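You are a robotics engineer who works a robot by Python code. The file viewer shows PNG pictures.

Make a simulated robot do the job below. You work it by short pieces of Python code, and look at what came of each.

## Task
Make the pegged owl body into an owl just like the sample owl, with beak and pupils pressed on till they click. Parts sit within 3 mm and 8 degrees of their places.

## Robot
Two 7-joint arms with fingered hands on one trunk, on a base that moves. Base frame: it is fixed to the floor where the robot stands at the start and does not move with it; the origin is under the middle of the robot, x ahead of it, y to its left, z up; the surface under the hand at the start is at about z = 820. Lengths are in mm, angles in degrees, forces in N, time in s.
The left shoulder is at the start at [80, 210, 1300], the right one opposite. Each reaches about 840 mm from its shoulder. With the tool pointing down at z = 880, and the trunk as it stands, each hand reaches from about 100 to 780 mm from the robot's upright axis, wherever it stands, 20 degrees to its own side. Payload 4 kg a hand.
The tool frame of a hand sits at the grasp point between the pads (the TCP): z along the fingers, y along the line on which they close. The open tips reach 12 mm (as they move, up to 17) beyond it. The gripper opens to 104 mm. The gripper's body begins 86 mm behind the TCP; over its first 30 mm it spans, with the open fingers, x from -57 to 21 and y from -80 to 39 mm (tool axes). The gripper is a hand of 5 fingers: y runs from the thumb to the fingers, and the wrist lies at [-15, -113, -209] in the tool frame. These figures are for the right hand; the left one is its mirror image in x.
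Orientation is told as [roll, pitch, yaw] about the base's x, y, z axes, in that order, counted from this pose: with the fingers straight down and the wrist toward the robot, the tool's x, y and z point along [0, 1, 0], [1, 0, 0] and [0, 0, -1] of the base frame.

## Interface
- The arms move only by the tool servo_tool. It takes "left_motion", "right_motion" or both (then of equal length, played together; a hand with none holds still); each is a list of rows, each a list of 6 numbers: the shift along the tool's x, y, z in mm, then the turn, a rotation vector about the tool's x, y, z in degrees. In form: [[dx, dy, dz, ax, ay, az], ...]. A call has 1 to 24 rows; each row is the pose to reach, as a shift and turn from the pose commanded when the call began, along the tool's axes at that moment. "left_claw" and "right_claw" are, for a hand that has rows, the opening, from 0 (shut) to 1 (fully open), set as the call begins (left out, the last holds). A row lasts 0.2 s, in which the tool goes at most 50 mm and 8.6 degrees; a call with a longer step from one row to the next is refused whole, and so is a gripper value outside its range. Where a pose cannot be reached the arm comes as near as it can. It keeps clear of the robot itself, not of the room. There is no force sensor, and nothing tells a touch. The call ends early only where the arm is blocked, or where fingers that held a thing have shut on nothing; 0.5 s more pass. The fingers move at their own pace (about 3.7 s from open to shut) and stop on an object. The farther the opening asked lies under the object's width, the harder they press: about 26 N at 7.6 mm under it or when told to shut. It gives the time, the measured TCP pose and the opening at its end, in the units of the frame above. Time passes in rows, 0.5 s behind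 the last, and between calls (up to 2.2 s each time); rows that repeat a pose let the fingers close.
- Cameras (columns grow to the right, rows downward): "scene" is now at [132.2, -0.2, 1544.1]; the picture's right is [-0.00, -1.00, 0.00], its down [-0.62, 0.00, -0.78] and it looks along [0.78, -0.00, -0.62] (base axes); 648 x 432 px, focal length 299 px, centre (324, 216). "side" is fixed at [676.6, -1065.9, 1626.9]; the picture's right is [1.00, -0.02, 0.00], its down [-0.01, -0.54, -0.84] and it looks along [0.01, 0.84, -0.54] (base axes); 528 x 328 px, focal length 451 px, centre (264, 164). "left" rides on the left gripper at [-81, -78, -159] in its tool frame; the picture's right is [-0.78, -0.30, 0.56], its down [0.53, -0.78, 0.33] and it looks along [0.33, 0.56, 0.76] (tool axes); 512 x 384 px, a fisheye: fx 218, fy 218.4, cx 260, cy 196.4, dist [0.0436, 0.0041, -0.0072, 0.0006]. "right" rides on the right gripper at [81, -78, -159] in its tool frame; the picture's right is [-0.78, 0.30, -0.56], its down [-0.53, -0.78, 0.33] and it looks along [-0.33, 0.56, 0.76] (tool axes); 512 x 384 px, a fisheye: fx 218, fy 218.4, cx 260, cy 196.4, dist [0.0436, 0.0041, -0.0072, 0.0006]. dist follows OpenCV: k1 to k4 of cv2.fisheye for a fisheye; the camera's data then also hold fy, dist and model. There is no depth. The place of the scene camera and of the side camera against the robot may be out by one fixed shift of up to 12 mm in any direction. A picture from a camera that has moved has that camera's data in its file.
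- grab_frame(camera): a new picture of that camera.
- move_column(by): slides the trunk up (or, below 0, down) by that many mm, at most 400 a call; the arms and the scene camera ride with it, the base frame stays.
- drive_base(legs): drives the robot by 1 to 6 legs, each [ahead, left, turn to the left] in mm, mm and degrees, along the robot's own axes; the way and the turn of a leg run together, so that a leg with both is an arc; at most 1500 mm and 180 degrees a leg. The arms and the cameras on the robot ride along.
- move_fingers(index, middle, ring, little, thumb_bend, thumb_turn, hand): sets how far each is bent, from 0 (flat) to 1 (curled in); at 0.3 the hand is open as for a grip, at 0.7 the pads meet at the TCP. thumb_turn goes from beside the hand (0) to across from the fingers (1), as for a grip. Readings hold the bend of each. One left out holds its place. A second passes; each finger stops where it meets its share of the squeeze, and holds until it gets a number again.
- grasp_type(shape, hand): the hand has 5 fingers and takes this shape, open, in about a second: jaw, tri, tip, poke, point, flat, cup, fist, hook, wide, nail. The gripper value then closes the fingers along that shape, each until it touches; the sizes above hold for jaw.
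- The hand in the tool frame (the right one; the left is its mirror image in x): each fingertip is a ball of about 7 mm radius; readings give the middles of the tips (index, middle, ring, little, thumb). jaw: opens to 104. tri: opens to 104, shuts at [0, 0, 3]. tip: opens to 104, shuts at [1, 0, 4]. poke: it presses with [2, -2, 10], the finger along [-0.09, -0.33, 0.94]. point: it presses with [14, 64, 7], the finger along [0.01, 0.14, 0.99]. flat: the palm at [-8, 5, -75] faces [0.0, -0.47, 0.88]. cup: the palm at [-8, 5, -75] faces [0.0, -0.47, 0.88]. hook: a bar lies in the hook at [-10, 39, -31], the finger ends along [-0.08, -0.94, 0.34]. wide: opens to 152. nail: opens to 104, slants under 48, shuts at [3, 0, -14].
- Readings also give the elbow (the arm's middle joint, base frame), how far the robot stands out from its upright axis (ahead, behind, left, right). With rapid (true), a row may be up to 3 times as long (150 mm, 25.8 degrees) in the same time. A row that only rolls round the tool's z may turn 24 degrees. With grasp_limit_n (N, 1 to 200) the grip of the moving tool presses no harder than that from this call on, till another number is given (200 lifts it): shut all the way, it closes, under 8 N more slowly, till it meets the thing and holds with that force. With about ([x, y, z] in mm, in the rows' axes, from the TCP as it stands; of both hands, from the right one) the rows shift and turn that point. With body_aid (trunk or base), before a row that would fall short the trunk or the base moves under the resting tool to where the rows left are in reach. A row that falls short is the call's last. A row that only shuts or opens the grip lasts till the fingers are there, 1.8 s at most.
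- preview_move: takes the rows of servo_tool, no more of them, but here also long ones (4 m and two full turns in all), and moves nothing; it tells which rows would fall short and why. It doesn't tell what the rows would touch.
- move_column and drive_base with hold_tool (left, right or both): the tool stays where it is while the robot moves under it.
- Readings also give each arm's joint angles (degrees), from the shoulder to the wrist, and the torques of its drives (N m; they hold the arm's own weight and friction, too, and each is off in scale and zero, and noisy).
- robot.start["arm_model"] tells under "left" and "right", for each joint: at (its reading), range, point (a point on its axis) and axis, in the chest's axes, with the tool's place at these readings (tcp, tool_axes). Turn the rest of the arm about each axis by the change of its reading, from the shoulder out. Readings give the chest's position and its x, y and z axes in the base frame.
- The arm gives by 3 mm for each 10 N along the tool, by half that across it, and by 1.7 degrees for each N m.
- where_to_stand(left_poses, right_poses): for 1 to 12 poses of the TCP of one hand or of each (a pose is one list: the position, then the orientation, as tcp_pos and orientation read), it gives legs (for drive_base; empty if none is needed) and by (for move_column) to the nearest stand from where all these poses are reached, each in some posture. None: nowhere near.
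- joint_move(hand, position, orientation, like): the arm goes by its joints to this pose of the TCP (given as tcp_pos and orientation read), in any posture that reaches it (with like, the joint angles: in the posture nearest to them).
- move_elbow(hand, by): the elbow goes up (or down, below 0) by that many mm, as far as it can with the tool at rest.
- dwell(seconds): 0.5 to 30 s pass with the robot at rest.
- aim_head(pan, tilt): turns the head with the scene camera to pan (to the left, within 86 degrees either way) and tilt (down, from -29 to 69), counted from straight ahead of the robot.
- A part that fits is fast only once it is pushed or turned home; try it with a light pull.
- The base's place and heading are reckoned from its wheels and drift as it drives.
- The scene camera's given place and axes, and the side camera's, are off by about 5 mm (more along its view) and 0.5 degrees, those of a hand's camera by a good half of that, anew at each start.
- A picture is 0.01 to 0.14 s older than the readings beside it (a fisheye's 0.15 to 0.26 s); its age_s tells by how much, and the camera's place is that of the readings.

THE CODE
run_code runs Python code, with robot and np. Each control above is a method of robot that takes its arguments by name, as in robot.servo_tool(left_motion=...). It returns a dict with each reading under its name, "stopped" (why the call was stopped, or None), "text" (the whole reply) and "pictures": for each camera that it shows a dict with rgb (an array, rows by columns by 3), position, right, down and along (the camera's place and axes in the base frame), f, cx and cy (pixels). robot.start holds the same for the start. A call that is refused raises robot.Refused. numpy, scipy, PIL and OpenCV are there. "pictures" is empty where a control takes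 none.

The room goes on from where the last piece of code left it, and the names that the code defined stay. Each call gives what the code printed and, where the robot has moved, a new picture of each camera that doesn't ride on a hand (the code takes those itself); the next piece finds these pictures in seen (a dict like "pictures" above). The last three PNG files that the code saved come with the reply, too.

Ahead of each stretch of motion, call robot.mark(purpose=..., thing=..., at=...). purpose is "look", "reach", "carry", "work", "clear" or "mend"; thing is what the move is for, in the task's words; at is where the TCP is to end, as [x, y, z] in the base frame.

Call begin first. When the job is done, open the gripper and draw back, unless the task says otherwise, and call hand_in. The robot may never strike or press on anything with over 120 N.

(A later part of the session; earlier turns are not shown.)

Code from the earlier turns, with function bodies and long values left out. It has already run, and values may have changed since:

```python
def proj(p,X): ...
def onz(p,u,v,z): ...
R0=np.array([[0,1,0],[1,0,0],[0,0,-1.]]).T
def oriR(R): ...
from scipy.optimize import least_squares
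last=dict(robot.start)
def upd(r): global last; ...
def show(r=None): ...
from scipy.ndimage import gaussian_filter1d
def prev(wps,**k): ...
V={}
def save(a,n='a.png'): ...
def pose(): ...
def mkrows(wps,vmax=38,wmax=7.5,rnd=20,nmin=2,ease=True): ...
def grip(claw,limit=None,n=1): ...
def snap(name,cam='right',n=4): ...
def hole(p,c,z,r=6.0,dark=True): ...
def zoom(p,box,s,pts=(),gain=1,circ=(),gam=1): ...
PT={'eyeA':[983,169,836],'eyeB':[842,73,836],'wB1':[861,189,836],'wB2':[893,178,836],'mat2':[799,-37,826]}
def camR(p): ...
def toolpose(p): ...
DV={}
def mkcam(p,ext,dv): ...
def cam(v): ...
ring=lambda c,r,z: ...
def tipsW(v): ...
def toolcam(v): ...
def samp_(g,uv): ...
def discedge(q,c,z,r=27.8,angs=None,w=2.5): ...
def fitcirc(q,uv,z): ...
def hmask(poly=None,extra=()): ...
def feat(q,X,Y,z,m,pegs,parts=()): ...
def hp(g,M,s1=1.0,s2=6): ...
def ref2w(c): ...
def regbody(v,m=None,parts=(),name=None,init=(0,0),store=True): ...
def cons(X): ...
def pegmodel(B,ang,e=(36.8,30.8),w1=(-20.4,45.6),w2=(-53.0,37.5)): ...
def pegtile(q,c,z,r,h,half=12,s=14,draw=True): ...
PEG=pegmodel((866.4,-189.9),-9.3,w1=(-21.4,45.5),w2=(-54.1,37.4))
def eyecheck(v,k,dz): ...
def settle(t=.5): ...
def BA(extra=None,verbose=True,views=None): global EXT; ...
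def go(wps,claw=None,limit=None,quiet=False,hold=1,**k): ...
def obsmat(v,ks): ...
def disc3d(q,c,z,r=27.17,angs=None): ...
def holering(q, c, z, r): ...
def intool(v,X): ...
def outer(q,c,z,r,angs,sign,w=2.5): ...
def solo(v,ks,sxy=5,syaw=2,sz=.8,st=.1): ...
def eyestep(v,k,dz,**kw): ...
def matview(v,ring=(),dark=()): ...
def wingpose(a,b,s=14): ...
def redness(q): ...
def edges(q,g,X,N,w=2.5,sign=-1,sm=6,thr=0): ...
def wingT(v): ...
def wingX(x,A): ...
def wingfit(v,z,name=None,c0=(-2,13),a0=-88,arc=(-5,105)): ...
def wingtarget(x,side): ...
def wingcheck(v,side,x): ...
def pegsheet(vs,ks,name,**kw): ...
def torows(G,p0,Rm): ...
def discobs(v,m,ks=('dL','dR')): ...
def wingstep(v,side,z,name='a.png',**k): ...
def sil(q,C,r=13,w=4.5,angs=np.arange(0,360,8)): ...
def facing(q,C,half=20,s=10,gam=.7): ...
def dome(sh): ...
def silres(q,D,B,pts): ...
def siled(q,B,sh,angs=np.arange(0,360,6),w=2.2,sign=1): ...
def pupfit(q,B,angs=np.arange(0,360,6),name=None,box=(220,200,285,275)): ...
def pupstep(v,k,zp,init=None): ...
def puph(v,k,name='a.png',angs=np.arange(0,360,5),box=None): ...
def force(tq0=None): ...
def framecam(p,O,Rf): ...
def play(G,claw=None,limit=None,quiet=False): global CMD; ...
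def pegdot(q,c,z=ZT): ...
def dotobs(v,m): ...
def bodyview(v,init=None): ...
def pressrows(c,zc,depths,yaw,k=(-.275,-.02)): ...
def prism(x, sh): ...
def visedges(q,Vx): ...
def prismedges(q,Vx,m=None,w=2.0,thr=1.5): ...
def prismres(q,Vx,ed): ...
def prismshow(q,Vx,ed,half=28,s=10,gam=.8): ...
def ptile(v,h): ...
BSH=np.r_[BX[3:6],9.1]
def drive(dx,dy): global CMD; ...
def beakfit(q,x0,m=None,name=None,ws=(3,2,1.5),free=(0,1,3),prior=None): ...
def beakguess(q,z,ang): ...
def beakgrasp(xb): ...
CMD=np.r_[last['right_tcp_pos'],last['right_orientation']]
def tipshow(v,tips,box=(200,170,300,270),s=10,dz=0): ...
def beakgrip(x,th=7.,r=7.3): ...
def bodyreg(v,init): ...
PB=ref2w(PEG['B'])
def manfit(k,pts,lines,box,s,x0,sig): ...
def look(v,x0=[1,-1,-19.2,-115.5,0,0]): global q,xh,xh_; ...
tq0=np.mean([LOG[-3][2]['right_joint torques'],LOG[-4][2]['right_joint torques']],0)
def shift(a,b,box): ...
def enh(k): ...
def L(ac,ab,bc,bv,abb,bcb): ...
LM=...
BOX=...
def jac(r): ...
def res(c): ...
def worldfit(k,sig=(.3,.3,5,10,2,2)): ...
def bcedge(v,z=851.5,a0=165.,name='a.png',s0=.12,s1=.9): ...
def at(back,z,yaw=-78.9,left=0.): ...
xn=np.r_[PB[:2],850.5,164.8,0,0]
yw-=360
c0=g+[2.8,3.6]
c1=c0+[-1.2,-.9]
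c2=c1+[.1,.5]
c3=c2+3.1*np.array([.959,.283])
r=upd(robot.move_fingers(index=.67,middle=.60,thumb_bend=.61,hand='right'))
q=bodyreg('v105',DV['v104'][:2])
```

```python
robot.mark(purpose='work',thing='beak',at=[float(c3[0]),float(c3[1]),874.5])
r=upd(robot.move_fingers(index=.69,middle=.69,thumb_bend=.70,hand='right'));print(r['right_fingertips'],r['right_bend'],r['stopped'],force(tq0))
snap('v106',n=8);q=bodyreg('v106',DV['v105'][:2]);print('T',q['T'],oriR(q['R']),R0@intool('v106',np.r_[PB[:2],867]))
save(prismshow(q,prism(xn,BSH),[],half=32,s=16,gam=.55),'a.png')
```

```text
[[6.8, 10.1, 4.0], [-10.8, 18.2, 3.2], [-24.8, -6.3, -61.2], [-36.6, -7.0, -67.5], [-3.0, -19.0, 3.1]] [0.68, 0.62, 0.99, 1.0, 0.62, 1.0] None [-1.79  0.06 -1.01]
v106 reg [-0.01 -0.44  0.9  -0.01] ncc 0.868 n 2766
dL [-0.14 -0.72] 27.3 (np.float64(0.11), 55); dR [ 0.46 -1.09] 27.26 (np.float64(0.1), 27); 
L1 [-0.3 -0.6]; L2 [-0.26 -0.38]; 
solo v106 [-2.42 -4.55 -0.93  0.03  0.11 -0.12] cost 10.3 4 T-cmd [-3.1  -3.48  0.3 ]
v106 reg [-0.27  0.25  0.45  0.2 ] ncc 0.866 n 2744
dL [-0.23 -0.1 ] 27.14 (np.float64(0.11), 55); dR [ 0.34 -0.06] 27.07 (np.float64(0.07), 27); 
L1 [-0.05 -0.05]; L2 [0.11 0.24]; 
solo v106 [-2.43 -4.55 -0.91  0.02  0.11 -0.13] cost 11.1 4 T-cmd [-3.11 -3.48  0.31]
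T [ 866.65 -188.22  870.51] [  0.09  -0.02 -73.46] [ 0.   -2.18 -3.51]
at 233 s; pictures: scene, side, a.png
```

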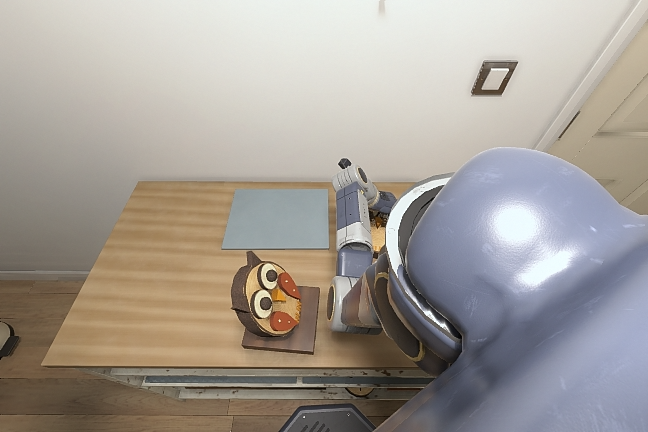

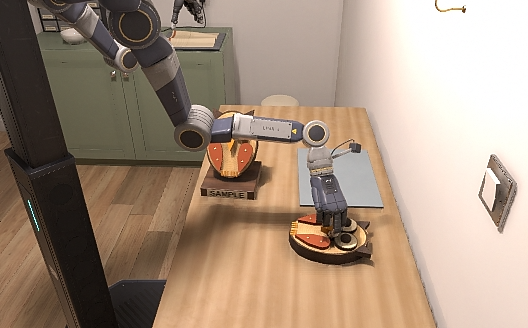

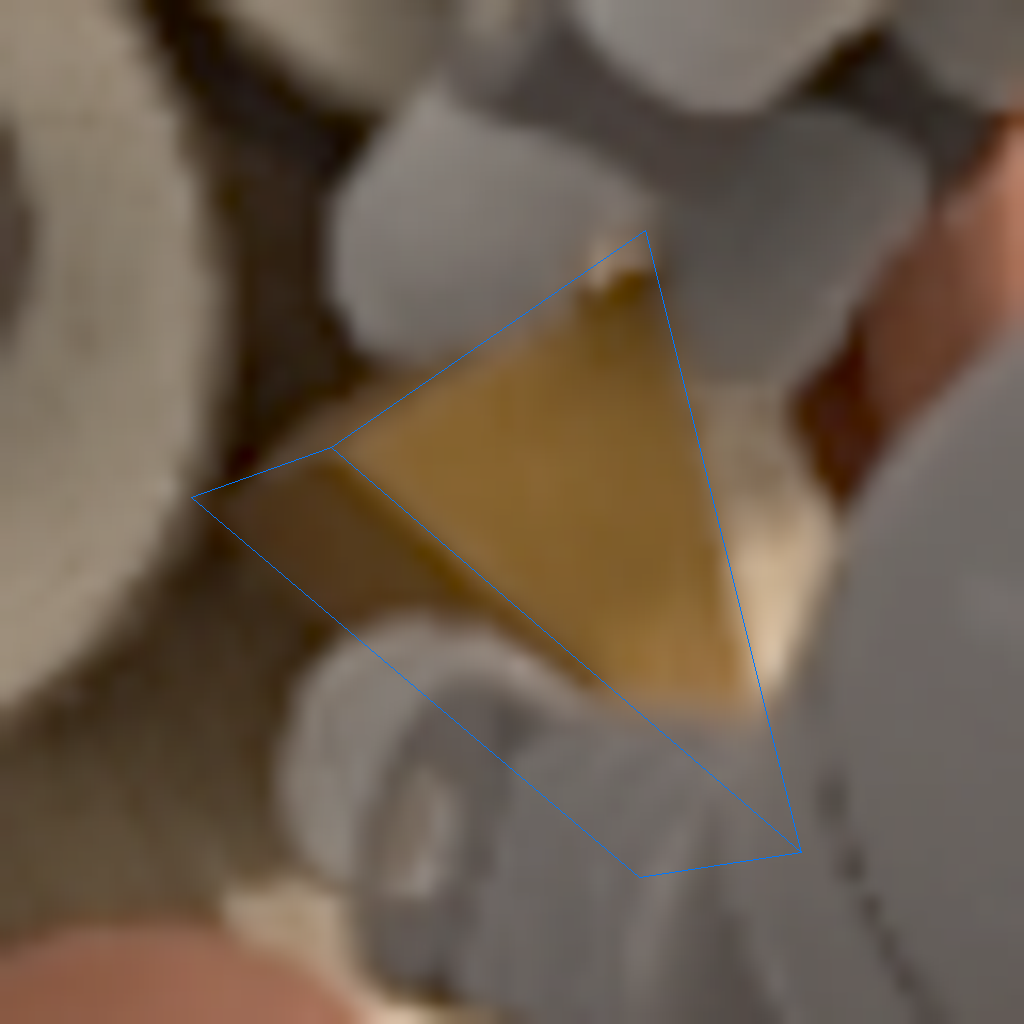

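```python
c4=c3-1.2*np.array([.959,.283])
play([[*(c3+c4)/2,870.2,0,0,yw]]+[[*c4,870.2,0,0,yw]]*3,claw=.05,limit=6)
snap('v107',n=8);q=bodyreg('v107',DV['v106'][:2]);print('T',q['T'],oriR(q['R']),R0@intool('v107',np.r_[PB[:2],867]));print(force(tq0),last['right_bend'])
save(prismshow(q,prism(xn,BSH),[],half=32,s=16,gam=.55),'a.png')
```

```text
t 234.1 stop None pos [869.2, -183.9, 871.9] ori [0.1, 0.0, -73.4] w 12.6 elbow [518.8, -63.7, 1089.0] q [26.4, 24.2, 25.1, 62.5, -46.1, -73.9, 77.2] tq [0.47, 14.17, -0.83, 5.8, -1.04, 0.08, 0.04] chest [217.4, -13.6, 1370.0]
  cmd [ 868.6  -185.08  870.2     0.      0.    -73.3 ] err [ 0.6   1.18  1.7   0.1   0.   -0.1 ] tips [[8.0, 9.0, 3.7], [-8.8, 15.5, 4.4], [-0.2, -14.7, 3.6]]
v107 reg [ 1.02 -0.21  1.58  0.07] ncc 0.864 n 2766
dL [ 0.96 -0.38] 27.47 (np.float64(0.12), 59); dR [ 1.38 -1.43] 27.56 (np.float64(0.16), 28); 
L1 [ 0.37 -0.11]; L2 [0.34 0.04]; 
solo v107 [-3.76 -5.03 -1.93  0.09  0.13 -0.1 ] cost 15.3 4 T-cmd [-3.57 -3.62  0.18]
v107 reg [-0.02  0.19  0.42 -0.14] ncc 0.867 n 2760
dL [-0.19 -0.02] 27.14 (np.float64(0.11), 59); dR [ 0.34 -0.24] 27.15 (np.float64(0.16), 28); 
L1 [-0.13 -0.  ]; L2 [0.16 0.21]; 
solo v107 [-3.77 -5.03 -1.91  0.08  0.14 -0.13] cost 16.4 4 T-cmd [-3.59 -3.62  0.2 ]
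T [ 865.01 -188.7   870.4 ] [  0.01  -0.02 -73.5 ] [ 0.01 -0.47 -3.4 ]
[-0.77 -0.35  0.62] [0.68, 0.63, 0.99, 1.0, 0.65, 1.0]
at 234 s; pictures: scene, side, a.png
```

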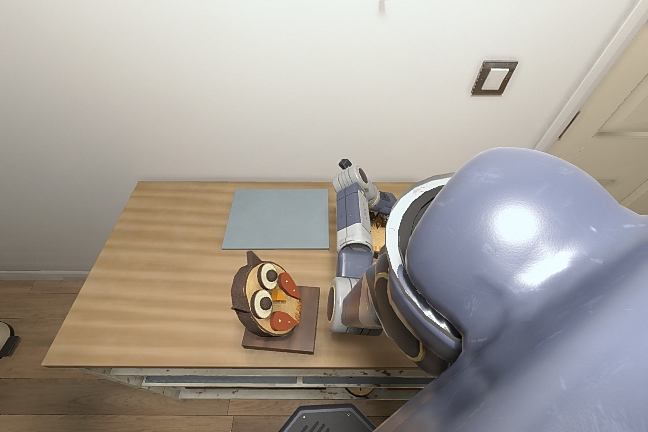

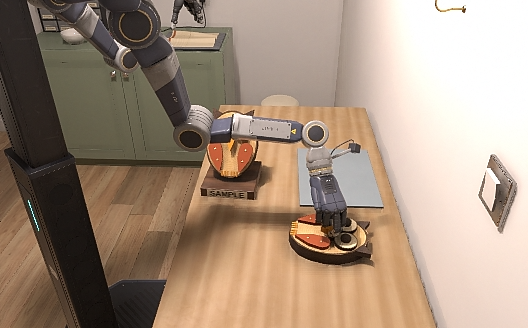

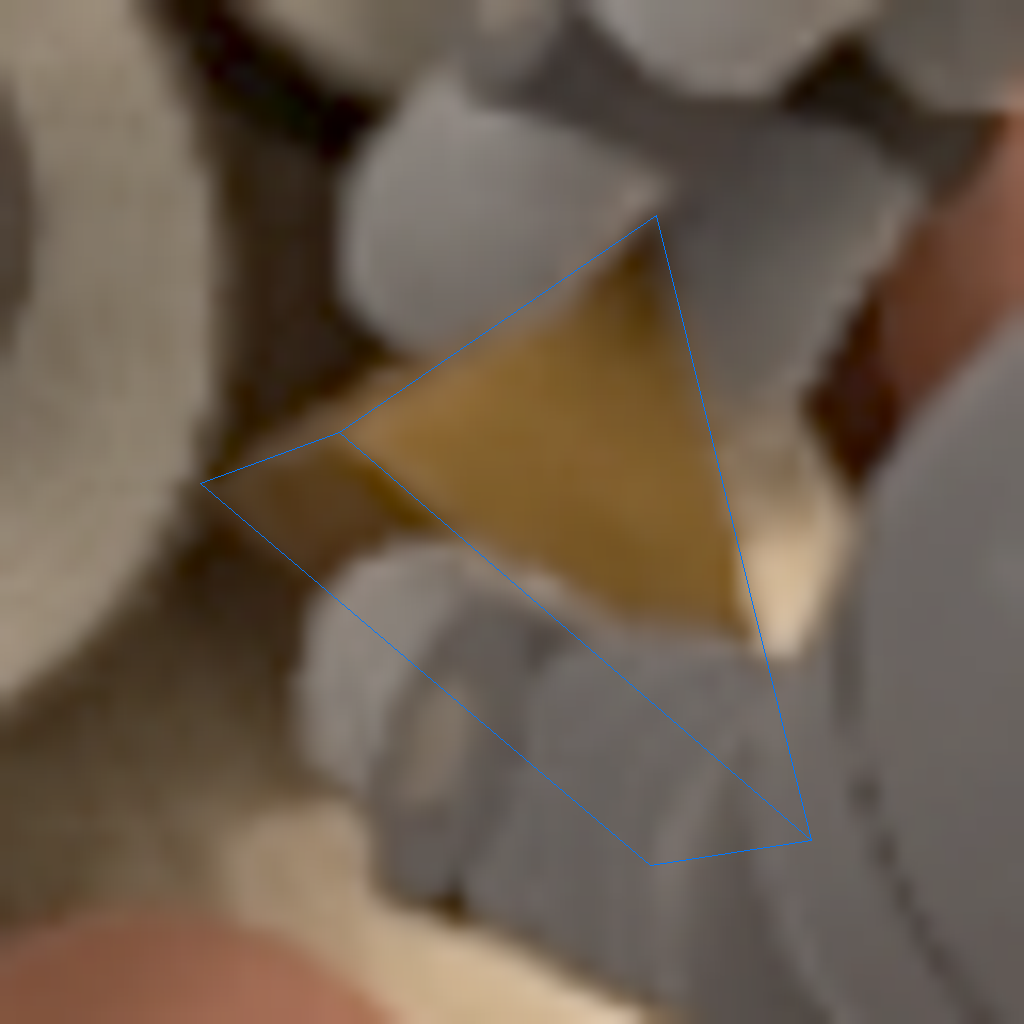

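```python
snap('sd107','side',12)
play([[*c4,z_,0,0,yw] for z_ in (871.3,872.5,873.4,873.8)])
snap('v108',n=8);q=bodyreg('v108',DV['v107'][:2]);print('T',q['T'],oriR(q['R']),R0@intool('v108',np.r_[PB[:2],867]));print(force(tq0),last['right_bend'])
for n,b in BOX.items(): print(n,shift('v107','v108',b))
snap('sd108','side',12)
for b in [(355,215,375,232),(355,243,375,262),(287,218,300,245)]: print(shift('sd107','sd108',b))
save(prismshow(q,prism(xn,BSH),[],half=32,s=16,gam=.55),'a.png');box=(230,214,274,250);enh('v108').save('b.png')
```

```text
t 235.3 stop None pos [868.5, -184.9, 872.4] ori [0.0, 0.0, -73.4] w 13.2 elbow [518.8, -63.7, 1089.0] q [26.3, 24.2, 25.1, 63.0, -46.0, -74.3, 76.9] tq [0.69, 16.4, -1.2, 7.22, -1.87, 0.52, 0.12] chest [217.6, -13.9, 1369.5]
  cmd [ 868.6  -185.08  873.8     0.      0.    -73.3 ] err [-0.1   0.18 -1.4   0.    0.   -0.1 ] tips [[8.8, 10.0, 4.0], [-9.1, 14.7, 4.7], [-0.2, -14.7, 3.6]]
v108 reg [-0.83 -0.8   0.75 -0.54] ncc 0.856 n 2836
dL [-1.26 -0.87] 27.31 (np.float64(0.11), 60); dR [-0.7  -1.31] 27.28 (np.float64(0.13), 29); 
L1 [-1.41 -0.82]; L2 [-1.41 -0.71]; 
solo v108 [-2.83 -4.51 -0.82  0.04  0.09 -0.16] cost 7.5 4 T-cmd [-3.53 -3.96 -1.86]
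v108 reg [-0.05  0.14  0.47 -0.18] ncc 0.86 n 2788
dL [-0.19 -0.07] 27.17 (np.float64(0.13), 60); dR [ 0.28 -0.13] 27.12 (np.float64(0.12), 29); 
L1 [-0.03 -0.02]; L2 [0.09 0.18]; 
solo v108 [-2.85 -4.51 -0.83  0.04  0.1  -0.18] cost 8.0 4 T-cmd [-3.54 -3.96 -1.86]
T [ 865.06 -189.04  871.94] [ -0.04   0.05 -73.52] [-0.32 -0.42 -4.94]
[ 0.61 -1.72  4.73] [0.68, 0.64, 1.0, 1.0, 0.65, 1.0]
Bbot [-1.05  0.5  -0.06]
Btop [-0.67  0.92  0.06]
A [-0.   -0.08  0.06]
index [-0.09  0.1   0.  ]
middle [-0.17  0.19  0.01]
thumb [-0.28  0.    0.05]
[-0.01  0.02  0.01]
[0.01 0.08 0.01]
[-0.    0.06  0.  ]
at 235 s; pictures: scene, side, a.png, b.png
```

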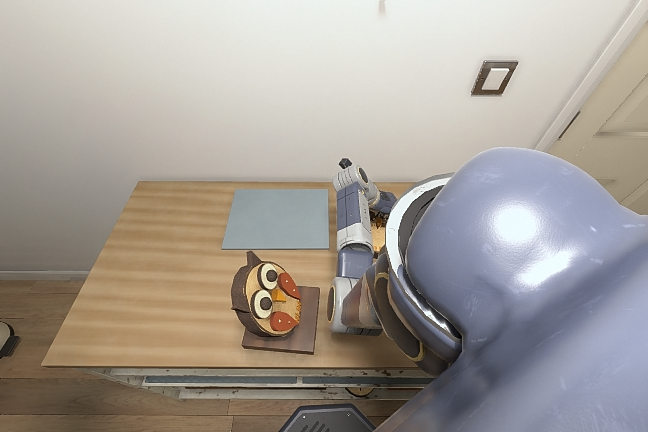

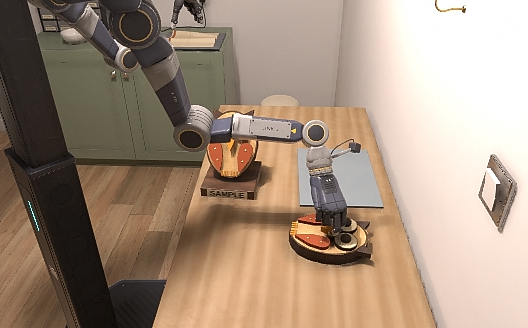

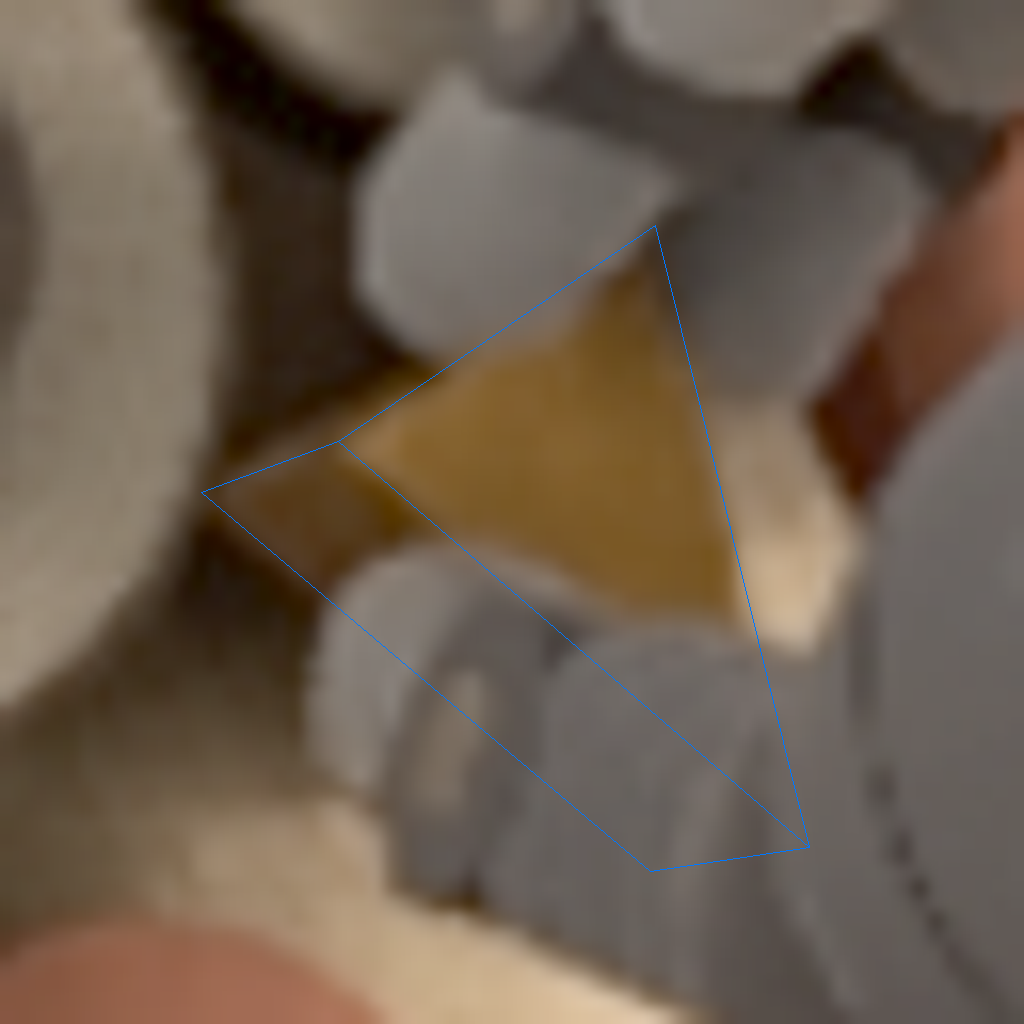

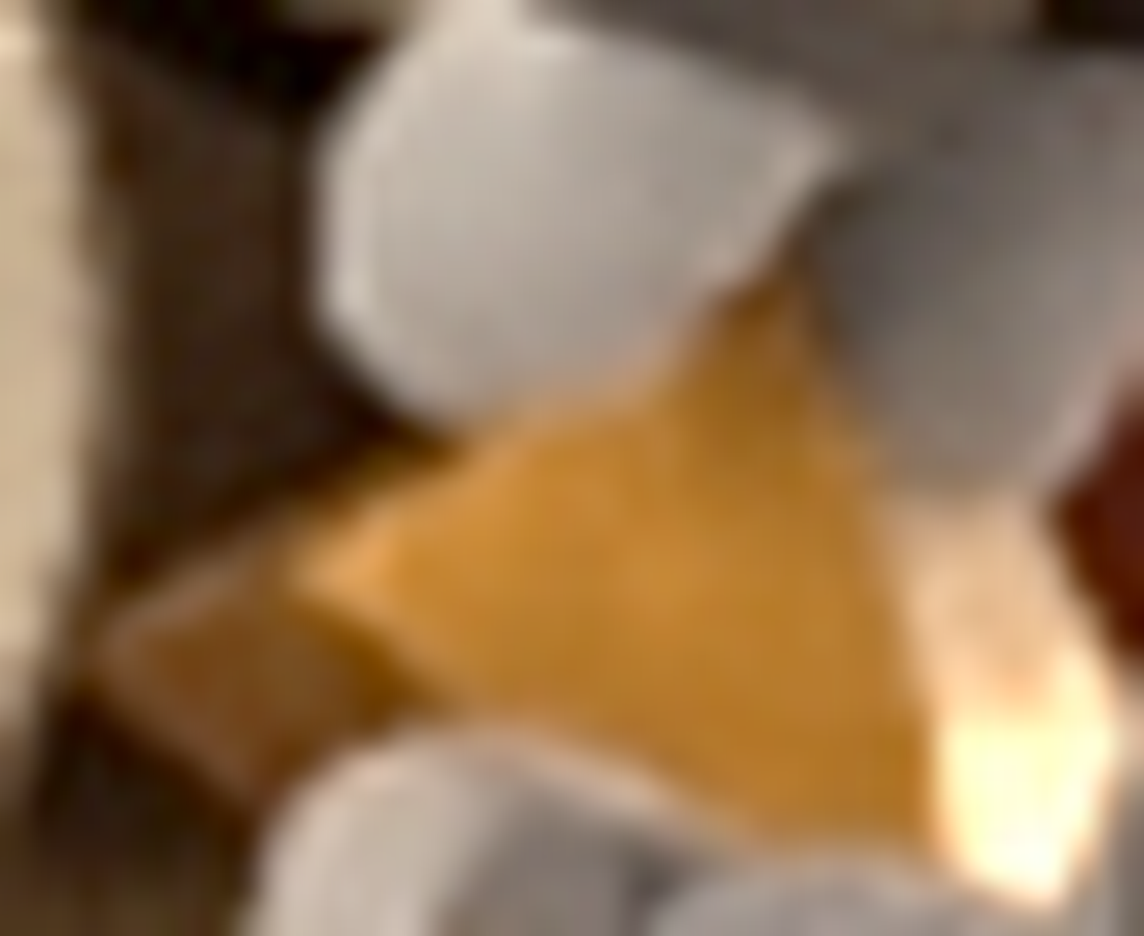

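```python
def edgedir(v,i,j,s0,s1,z=850.4,ch='grad'):
    q=cam(v);a=V[v]['rgb'].astype(float);x=np.r_[PB[0]-.3,PB[1],z,164.3,0,0];P=prism(x,BSH);A_,B_=P[i].copy(),P[j].copy()
    for w in (1.8,1.3):
        s_=np.linspace(s0,s1,24);uv=proj(q,A_+s_[:,None]*(B_-A_));d=uv[-1]-uv[0];n=np.array([-d[1],d[0]])/np.linalg.norm(d)
        tt=np.arange(-w,w+.01,.05);U=uv[:,None]+tt[None,:,None]*n
        g=sum(np.gradient(gaussian_filter1d(samp_(a[...,c],U),5,axis=1),axis=1)**2 for c in range(3));k=g.argmax(1)
        X=np.array([onz(q,*p,A_[2])[:2] for p in U[np.arange(24),k]]);e=(B_-A_)[:2];L_=np.linalg.norm(e);e/=L_;nn=np.array([-e[1],e[0]])
        t_,o_=(X-A_[:2])@e,(X-A_[:2])@nn;s=least_squares(lambda y:y[0]+y[1]*t_-o_,[0,0],loss='cauchy',f_scale=.2)
        A_[:2]+=s.x[0]*nn;B_[:2]+=(s.x[0]+s.x[1]*L_)*nn
    e0=(P[j]-P[i])[:2];e1=(B_-A_)[:2];return 164.3+np.degrees(np.arctan2(e0[0]*e1[1]-e0[1]*e1[0],e0@e1)),np.median(np.abs(s.fun)),(s1-s0)*L_
EE=[('v94',1,2,.15,.92,852.4),('v96',1,2,.3,.92),('v97',1,2,.3,.92),('v99',1,2,.15,.92),('v93',1,2,.1,.48,852.4),('v93',4,5,.08,.36,852.4),('v93',3,5,.2,.72,852.4),('v101',3,5,.2,.6),('v102',3,5,.35,.72),('v102',3,4,.1,.6),('v105',4,5,.08,.52),('v106',4,5,.08,.52),('v105',3,5,.3,.75),('v106',3,5,.3,.75),('v100',3,4,.1,.9)]
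o=[]
for e_ in EE:
    r_=edgedir(*e_);o.append(r_);print(e_[:3],np.round(r_,2))
o=np.array(o);w_=o[:,2]**2;print('mean',(o[:,0]@w_/w_.sum()).round(2),'sd',o[:,0].std().round(2))
for a_,b_ in (('EL','ER'),('L1','R1'),('L2','R2')):
    e_=ref2w(PEG[a_])-ref2w(PEG[b_]);print(np.degrees(np.arctan2(e_[1],e_[0]))+90)
e_=(PT['tL2']+PT['tR2']-PT['dL']-PT['dR']);print(np.degrees(np.arctan2(e_[1],e_[0])))
```

```text
('v94', 1, 2) [164.15   0.11  28.87]
('v96', 1, 2) [164.76   0.05  23.25]
('v97', 1, 2) [163.82   0.09  23.25]
('v99', 1, 2) [165.07   0.12  28.88]
('v93', 1, 2) [164.01   0.06  14.25]
('v93', 4, 5) [163.43   0.05  10.5 ]
('v93', 3, 5) [165.68   0.34  19.5 ]
('v101', 3, 5) [162.82   0.17  15.  ]
('v102', 3, 5) [167.15   0.22  13.89]
('v102', 3, 4) [168.46   0.13  13.13]
('v105', 4, 5) [159.09   0.25  16.57]
('v106', 4, 5) [159.04   0.26  16.58]
('v105', 3, 5) [165.32   0.07  16.88]
('v106', 3, 5) [162.79   0.16  16.88]
('v100', 3, 4) [163.89   0.13  20.95]
mean 164.05 sd 2.42
170.4837796529792
170.72866272394236
170.7286627239425
170.5502842910517
at 235 s; pictures: none, as the robot has not moved
```

```python
play([[*c4,872.2,0,0,yw],[*c4,871.3,0,0,yw+1.5],[*c4,871.2,0,0,yw+4],[*c4,871.2,0,0,yw+6.5],[*c4,871.2,0,0,yw+8],[*c4,871.2,0,0,yw+8]])
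snap('v109',n=8);q=bodyreg('v109',DV['v108'][:2]);print('T',q['T'],oriR(q['R']),R0@intool('v109',np.r_[PB[:2],867]));print(force(tq0),last['right_bend'])
snap('sd109','side',12)
for b in [(355,215,375,232),(355,243,375,262),(287,218,300,245)]: print(shift('sd107','sd109',b))
save(np.hstack([prismshow(q,prism(np.r_[PB[:2],850.4,a_,0,0],BSH),[],half=26,s=14,gam=.5) for a_ in (164.4,170.5)]),'a.png');box=(230,214,274,250);enh('v109').save('b.png')
```

```text
t 236.9 stop None pos [867.8, -184.0, 872.6] ori [0.2, -0.3, -65.1] w 13.0 elbow [501.1, -68.5, 1080.9] q [26.5, 21.1, 24.4, 66.8, -43.0, -69.9, 69.3] tq [0.37, 12.37, -0.61, 5.28, -0.83, 0.18, 0.08] chest [217.1, -13.4, 1371.4]
  cmd [ 868.6  -185.08  871.2     0.      0.    -65.3 ] err [-0.8   1.08  1.4   0.2  -0.3   0.2 ] tips [[8.8, 10.0, 4.0], [-9.6, 16.1, 4.5], [-1.1, -14.0, 3.1]]
v109 reg [ 0.44 -0.02  0.68  0.21] ncc 0.878 n 3050
dL [ 0.34 -0.17] 27.23 (np.float64(0.11), 59); dR [ 0.81 -0.52] 27.5 (np.float64(0.14), 24); 
L1 [-0.16 -0.22]; L2 [ 0.21 -0.15]; 
solo v109 [-3.33 -4.63 -0.73  0.04  0.12 -0.26] cost 8.1 4 T-cmd [-3.06 -3.2   1.3 ]
v109 reg [0.   0.23 0.25 0.02] ncc 0.877 n 3029
dL [-0.07 -0.08] 27.09 (np.float64(0.1), 59); dR [ 0.3  -0.01] 27.26 (np.float64(0.12), 24); 
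L1 [-0.23 -0.03]; L2 [0.23 0.17]; 
solo v109 [-3.36 -4.64 -0.72  0.02  0.12 -0.31] cost 9.5 4 T-cmd [-3.09 -3.21  1.31]
T [ 865.51 -188.28  872.51] [  0.28  -0.19 -65.48] [ 0.1  -1.12 -5.51]
[ 0.17 -0.64 -2.13] [0.68, 0.63, 1.0, 1.0, 0.65, 1.0]
[ 0.15  0.07 -0.07]
[0.12 0.09 0.02]
[0.07 0.16 0.02]
at 237 s; pictures: scene, side, a.png, b.png
```

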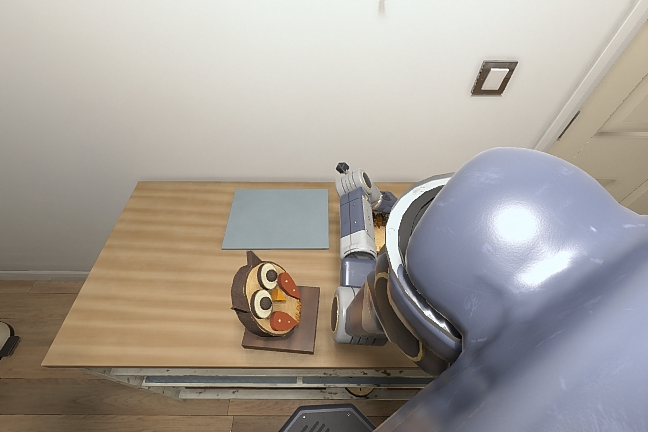

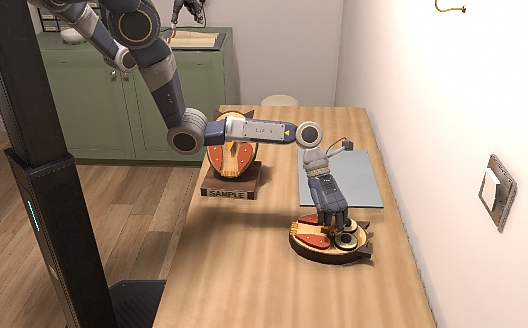

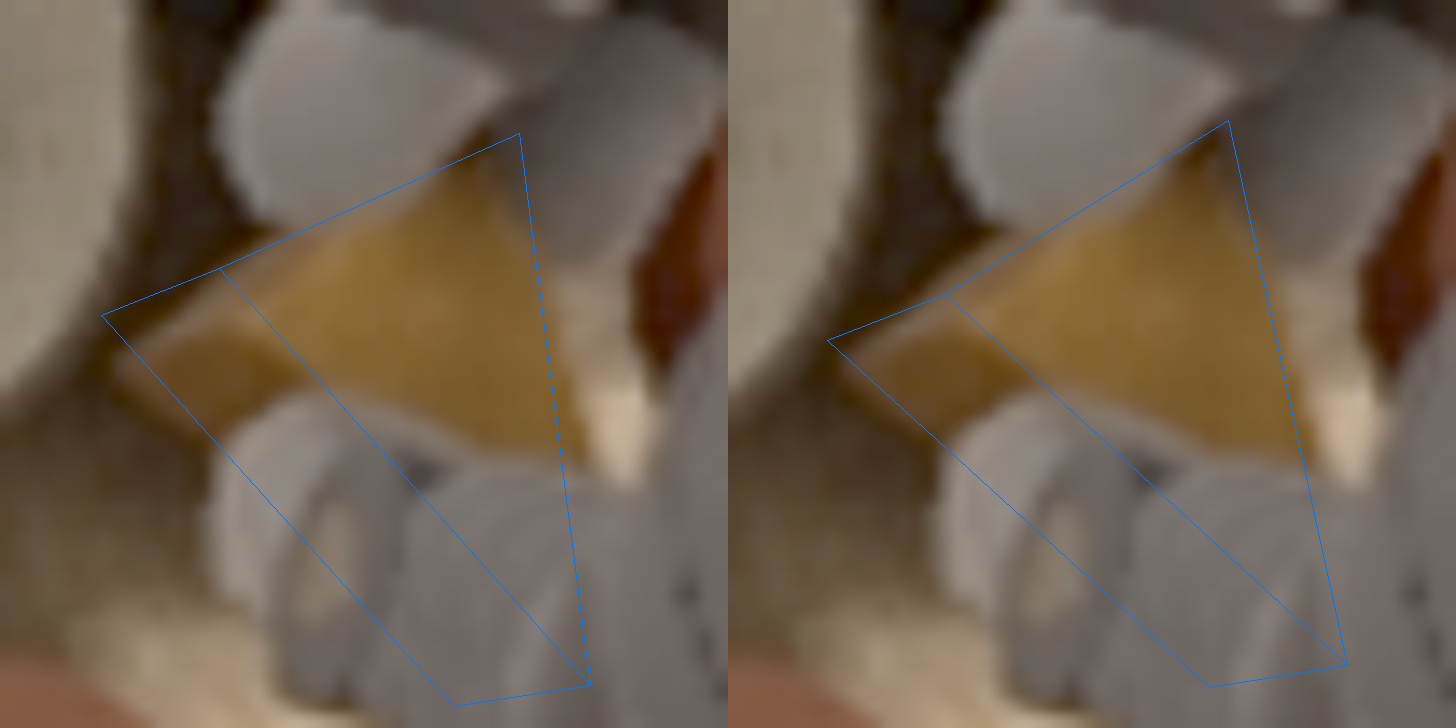

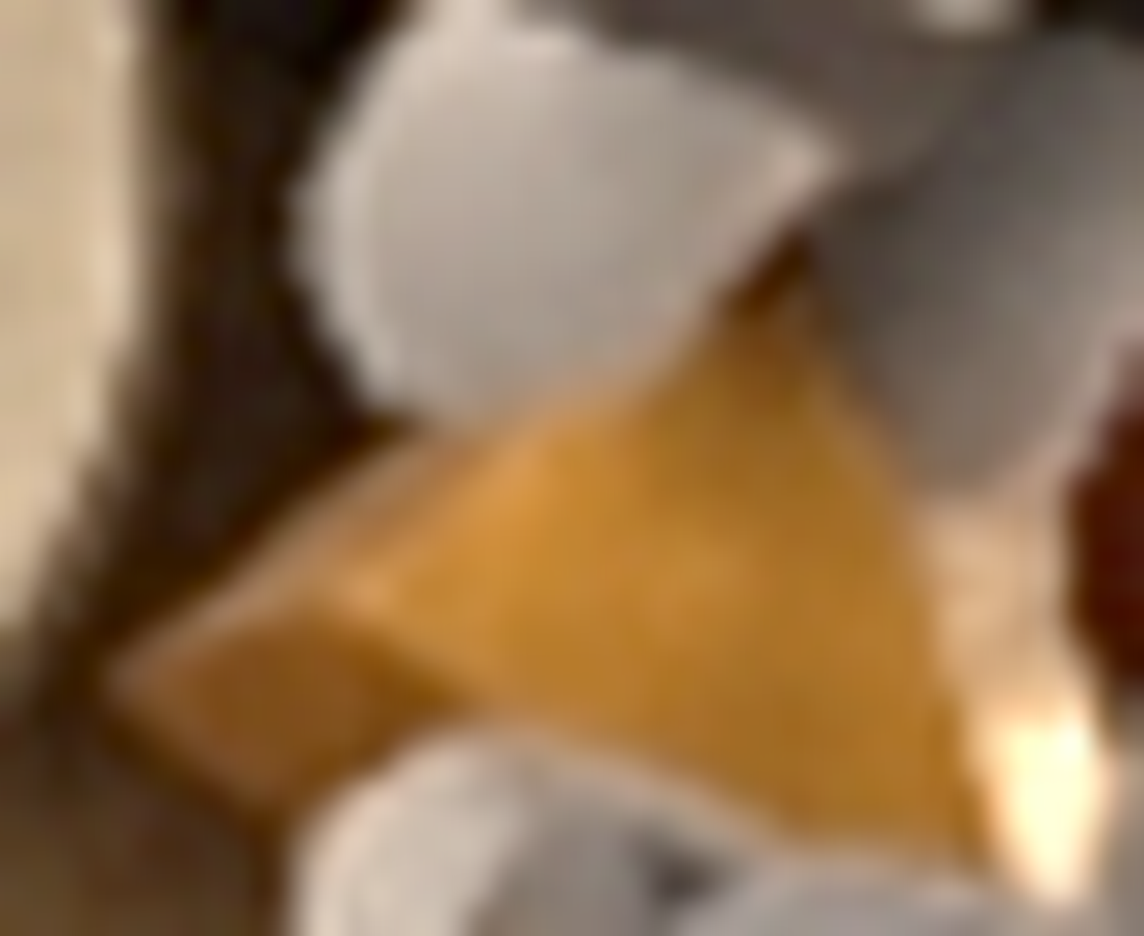

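```python
LM['v109']=L([(835,340),(900,500),(945,660),(1000,850)],[(715,315),(560,405),(400,540)],[(370,640),(445,692)],[(220,650)],[(200,615),(370,462)],[(160,735),(230,795)])
x=worldfit('v109');y2=CMD[5]-(x[3]-170.6);print(y2)
s_=np.array([.15,.45,.8,1,1]);play([[*c4,z_,0,0,CMD[5]+t_*(y2-CMD[5])] for z_,t_ in zip((872.8,874.2,875.2,875.6,875.6),s_)])
snap('v110',n=8);q=bodyreg('v110',DV['v109'][:2]);print('T',q['T'],oriR(q['R']),R0@intool('v110',np.r_[PB[:2],867]));print(force(tq0),last['right_bend'])
for n,b in BOX.items(): print(n,shift('v109','v110',b))
save(np.hstack([prismshow(q,prism(np.r_[PB[:2],z_,170.6,0,0],BSH),[],half=26,s=14,gam=.5) for z_ in (850.4,853.8)]),'a.png');enh('v110').save('b.png')
```

```text
v109 [ 864.17 -188.73  850.78  177.15    1.04   -1.04] [0.19 0.28 0.51 0.76 0.81 0.79] [ 1.1 -0.8 -0.2  0.3 -2.   0.9  0.8  0.1 -0.5  0.4 -1.1  0.4 -0.1  0.6 -1.3  0.4 -0.   0.6  0.5 -0.5]
-71.84514121948408
t 238.3 stop None pos [868.8, -185.0, 877.3] ori [0.0, -0.2, -71.9] w 11.9 elbow [515.0, -62.0, 1090.4] q [26.2, 23.8, 24.9, 64.1, -45.6, -74.0, 75.3] tq [0.9, 13.49, -0.73, 5.89, -1.03, 0.35, 0.04] chest [217.3, -13.3, 1371.4]
  cmd [ 868.6  -185.08  875.6     0.      0.    -71.85] err [ 0.2   0.08  1.7   0.   -0.2  -0.05] tips [[8.4, 10.5, 3.1], [-9.6, 16.1, 4.5], [1.1, -14.5, 3.1]]
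v110 reg [-0.49 -1.06  0.88  0.17] ncc 0.851 n 2921
dL [-0.72 -1.29] 27.32 (np.float64(0.12), 60); dR [ 0.26 -1.7 ] 27.21 (np.float64(0.11), 28); 
L1 [-0.77 -1.31]; L2 [-0.66 -1.39]; 
solo v110 [-3.09 -3.53 -0.58  0.07  0.13 -0.36] cost 14.0 4 T-cmd [-3.09 -2.89  0.43]
v110 reg [-0.21  0.25  0.52  0.03] ncc 0.85 n 2846
dL [-0.29 -0.12] 27.2 (np.float64(0.13), 60); dR [ 0.36 -0.22] 27.11 (np.float64(0.1), 29); 
L1 [-0.03  0.07]; L2 [0.11 0.19]; 
solo v110 [-3.09 -3.53 -0.59  0.07  0.13 -0.36] cost 14.2 4 T-cmd [-3.1  -2.89  0.42]
T [ 865.51 -187.97  876.02] [  0.01  -0.09 -72.23] [ 0.53 -1.17 -9.02]
[ 0.65 -1.29 -0.81] [0.68, 0.63, 1.0, 1.0, 0.66, 1.0]
Bbot [-0.48 -0.85 -0.04]
Btop [-0.52 -0.49  0.  ]
A [-0.3  -0.13 -0.15]
index [-0.28 -0.26 -0.1 ]
middle [ 0.45  0.35 -0.18]
thumb [-0.93 -1.04 -0.02]
at 238 s; pictures: scene, side, a.png, b.png
```

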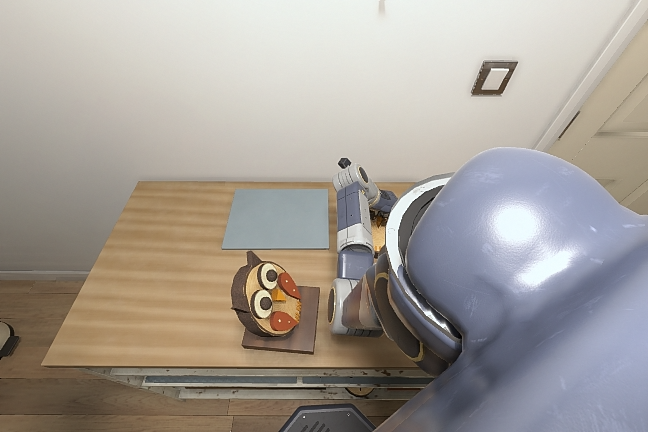

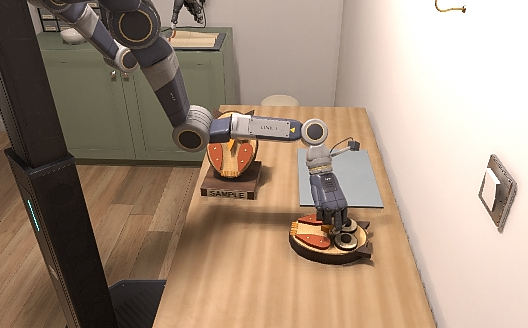

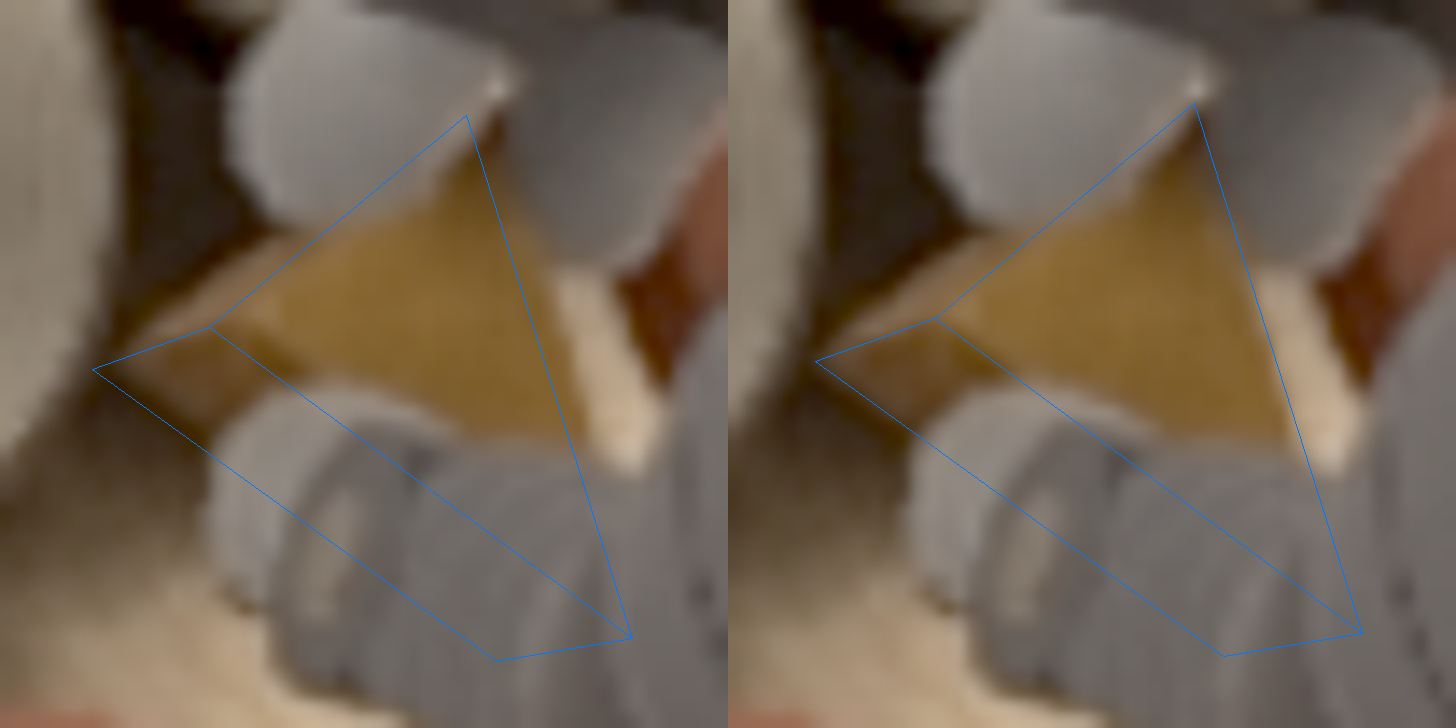

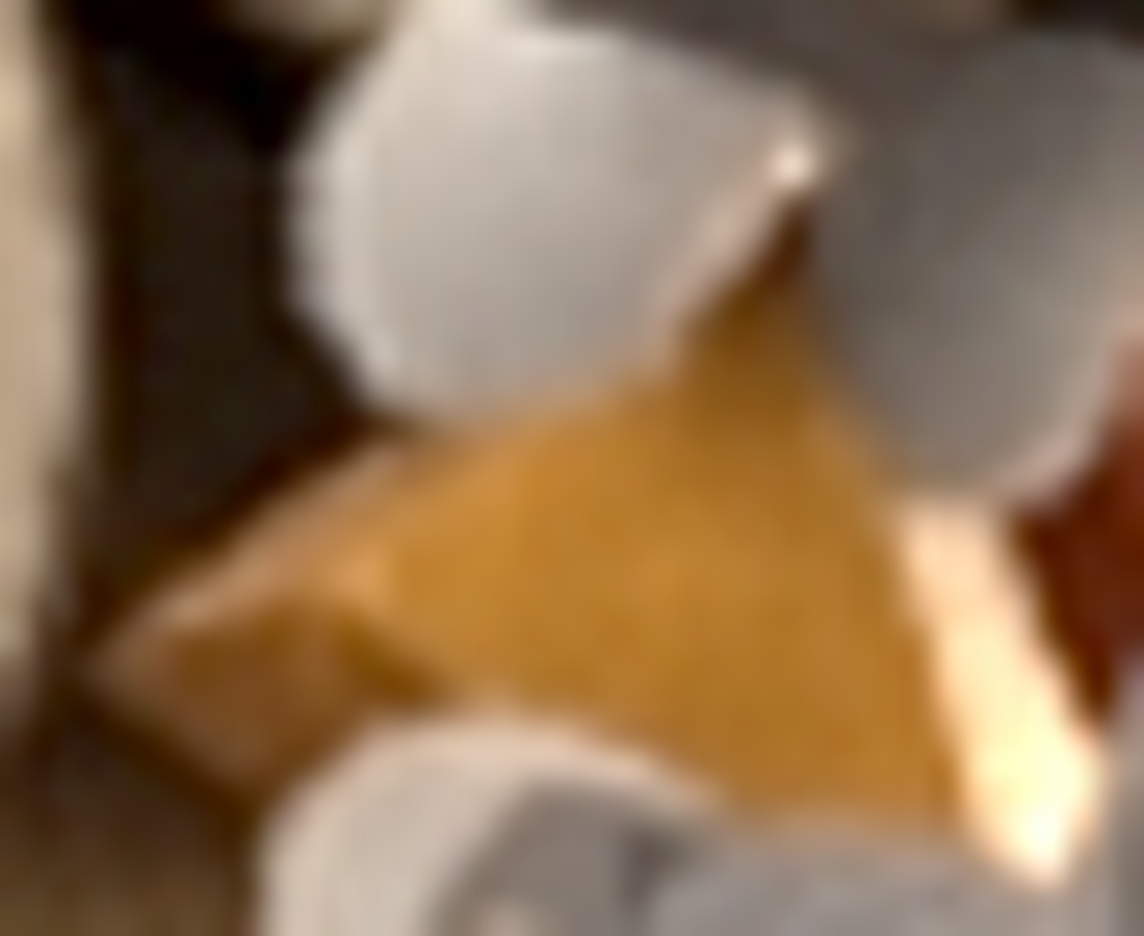

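```python
c5=c4+[-.3,-.4]
play([[*c5,z_,0,0,CMD[5]+d_] for z_,d_ in ((876.2,.7),(876.8,1.5),(877,2),(877,2))],claw=0,limit=26)
snap('v111',n=8);q=bodyreg('v111',DV['v110'][:2]);print('T',q['T'],oriR(q['R']),R0@intool('v111',np.r_[PB[:2],867]));print(force(tq0),last['right_bend'])
for n,b in BOX.items(): print(n,shift('v110','v111',b))
save(np.hstack([prismshow(q,prism(np.r_[PB[:2],z_,170.6,0,0],BSH),[],half=26,s=14,gam=.5) for z_ in (852.4,855.3)]),'a.png');enh('v111').save('b.png')
```

```text
t 239.1 stop None pos [866.9, -184.2, 880.0] ori [0.4, -0.3, -70.0] w 10.7 elbow [507.9, -64.0, 1087.8] q [26.1, 22.7, 24.8, 65.7, -44.7, -73.1, 73.5] tq [0.58, 13.72, -0.9, 5.84, -1.2, 0.43, 0.12] chest [217.1, -13.2, 1371.4]
  cmd [ 868.3  -185.48  877.      0.      0.    -69.85] err [-1.4   1.28  3.    0.4  -0.3  -0.15] tips [[9.1, 8.7, 3.1], [-9.9, 15.6, 4.2], [-0.5, -10.8, 1.7]]
v111 reg [-0.29  1.06  0.56  0.16] ncc 0.823 n 2915
dL [-1.07  1.26] 27.34 (np.float64(0.11), 60); dR [-0.12  0.72] 27.45 (np.float64(0.07), 29); 
L1 [-1.36  0.96]; L2 [-0.9   1.22]; 
solo v111 [-2.36 -4.83 -0.47  0.08  0.16 -0.39] cost 23.4 4 T-cmd [-3.49 -2.87  0.51]
v111 reg [0.1  0.1  0.69 0.09] ncc 0.855 n 2952
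dL [-0.2  -0.04] 27.24 (np.float64(0.1), 60); dR [ 0.41 -0.28] 27.32 (np.float64(0.08), 28); 
L1 [-0.23 -0.11]; L2 [0.24 0.35]; 
solo v111 [-2.38 -4.84 -0.47  0.08  0.16 -0.41] cost 24.1 4 T-cmd [-3.51 -2.88  0.51]
T [ 864.79 -188.36  877.51] [  0.29  -0.28 -70.37] [  0.33  -0.43 -10.51]
[ 0.96 -1.28 -0.32] [0.69, 0.65, 1.0, 1.0, 0.66, 1.0]
Bbot [-0.   -0.42 -0.13]
Btop [ 1.37 -1.63  0.09]
A [-0.82  0.4  -0.02]
index [-0.67  0.63  0.06]
middle [ 0.77  1.37 -0.09]
thumb [ 1.12 -2.73 -0.02]
at 239 s; pictures: scene, side, a.png, b.png
```

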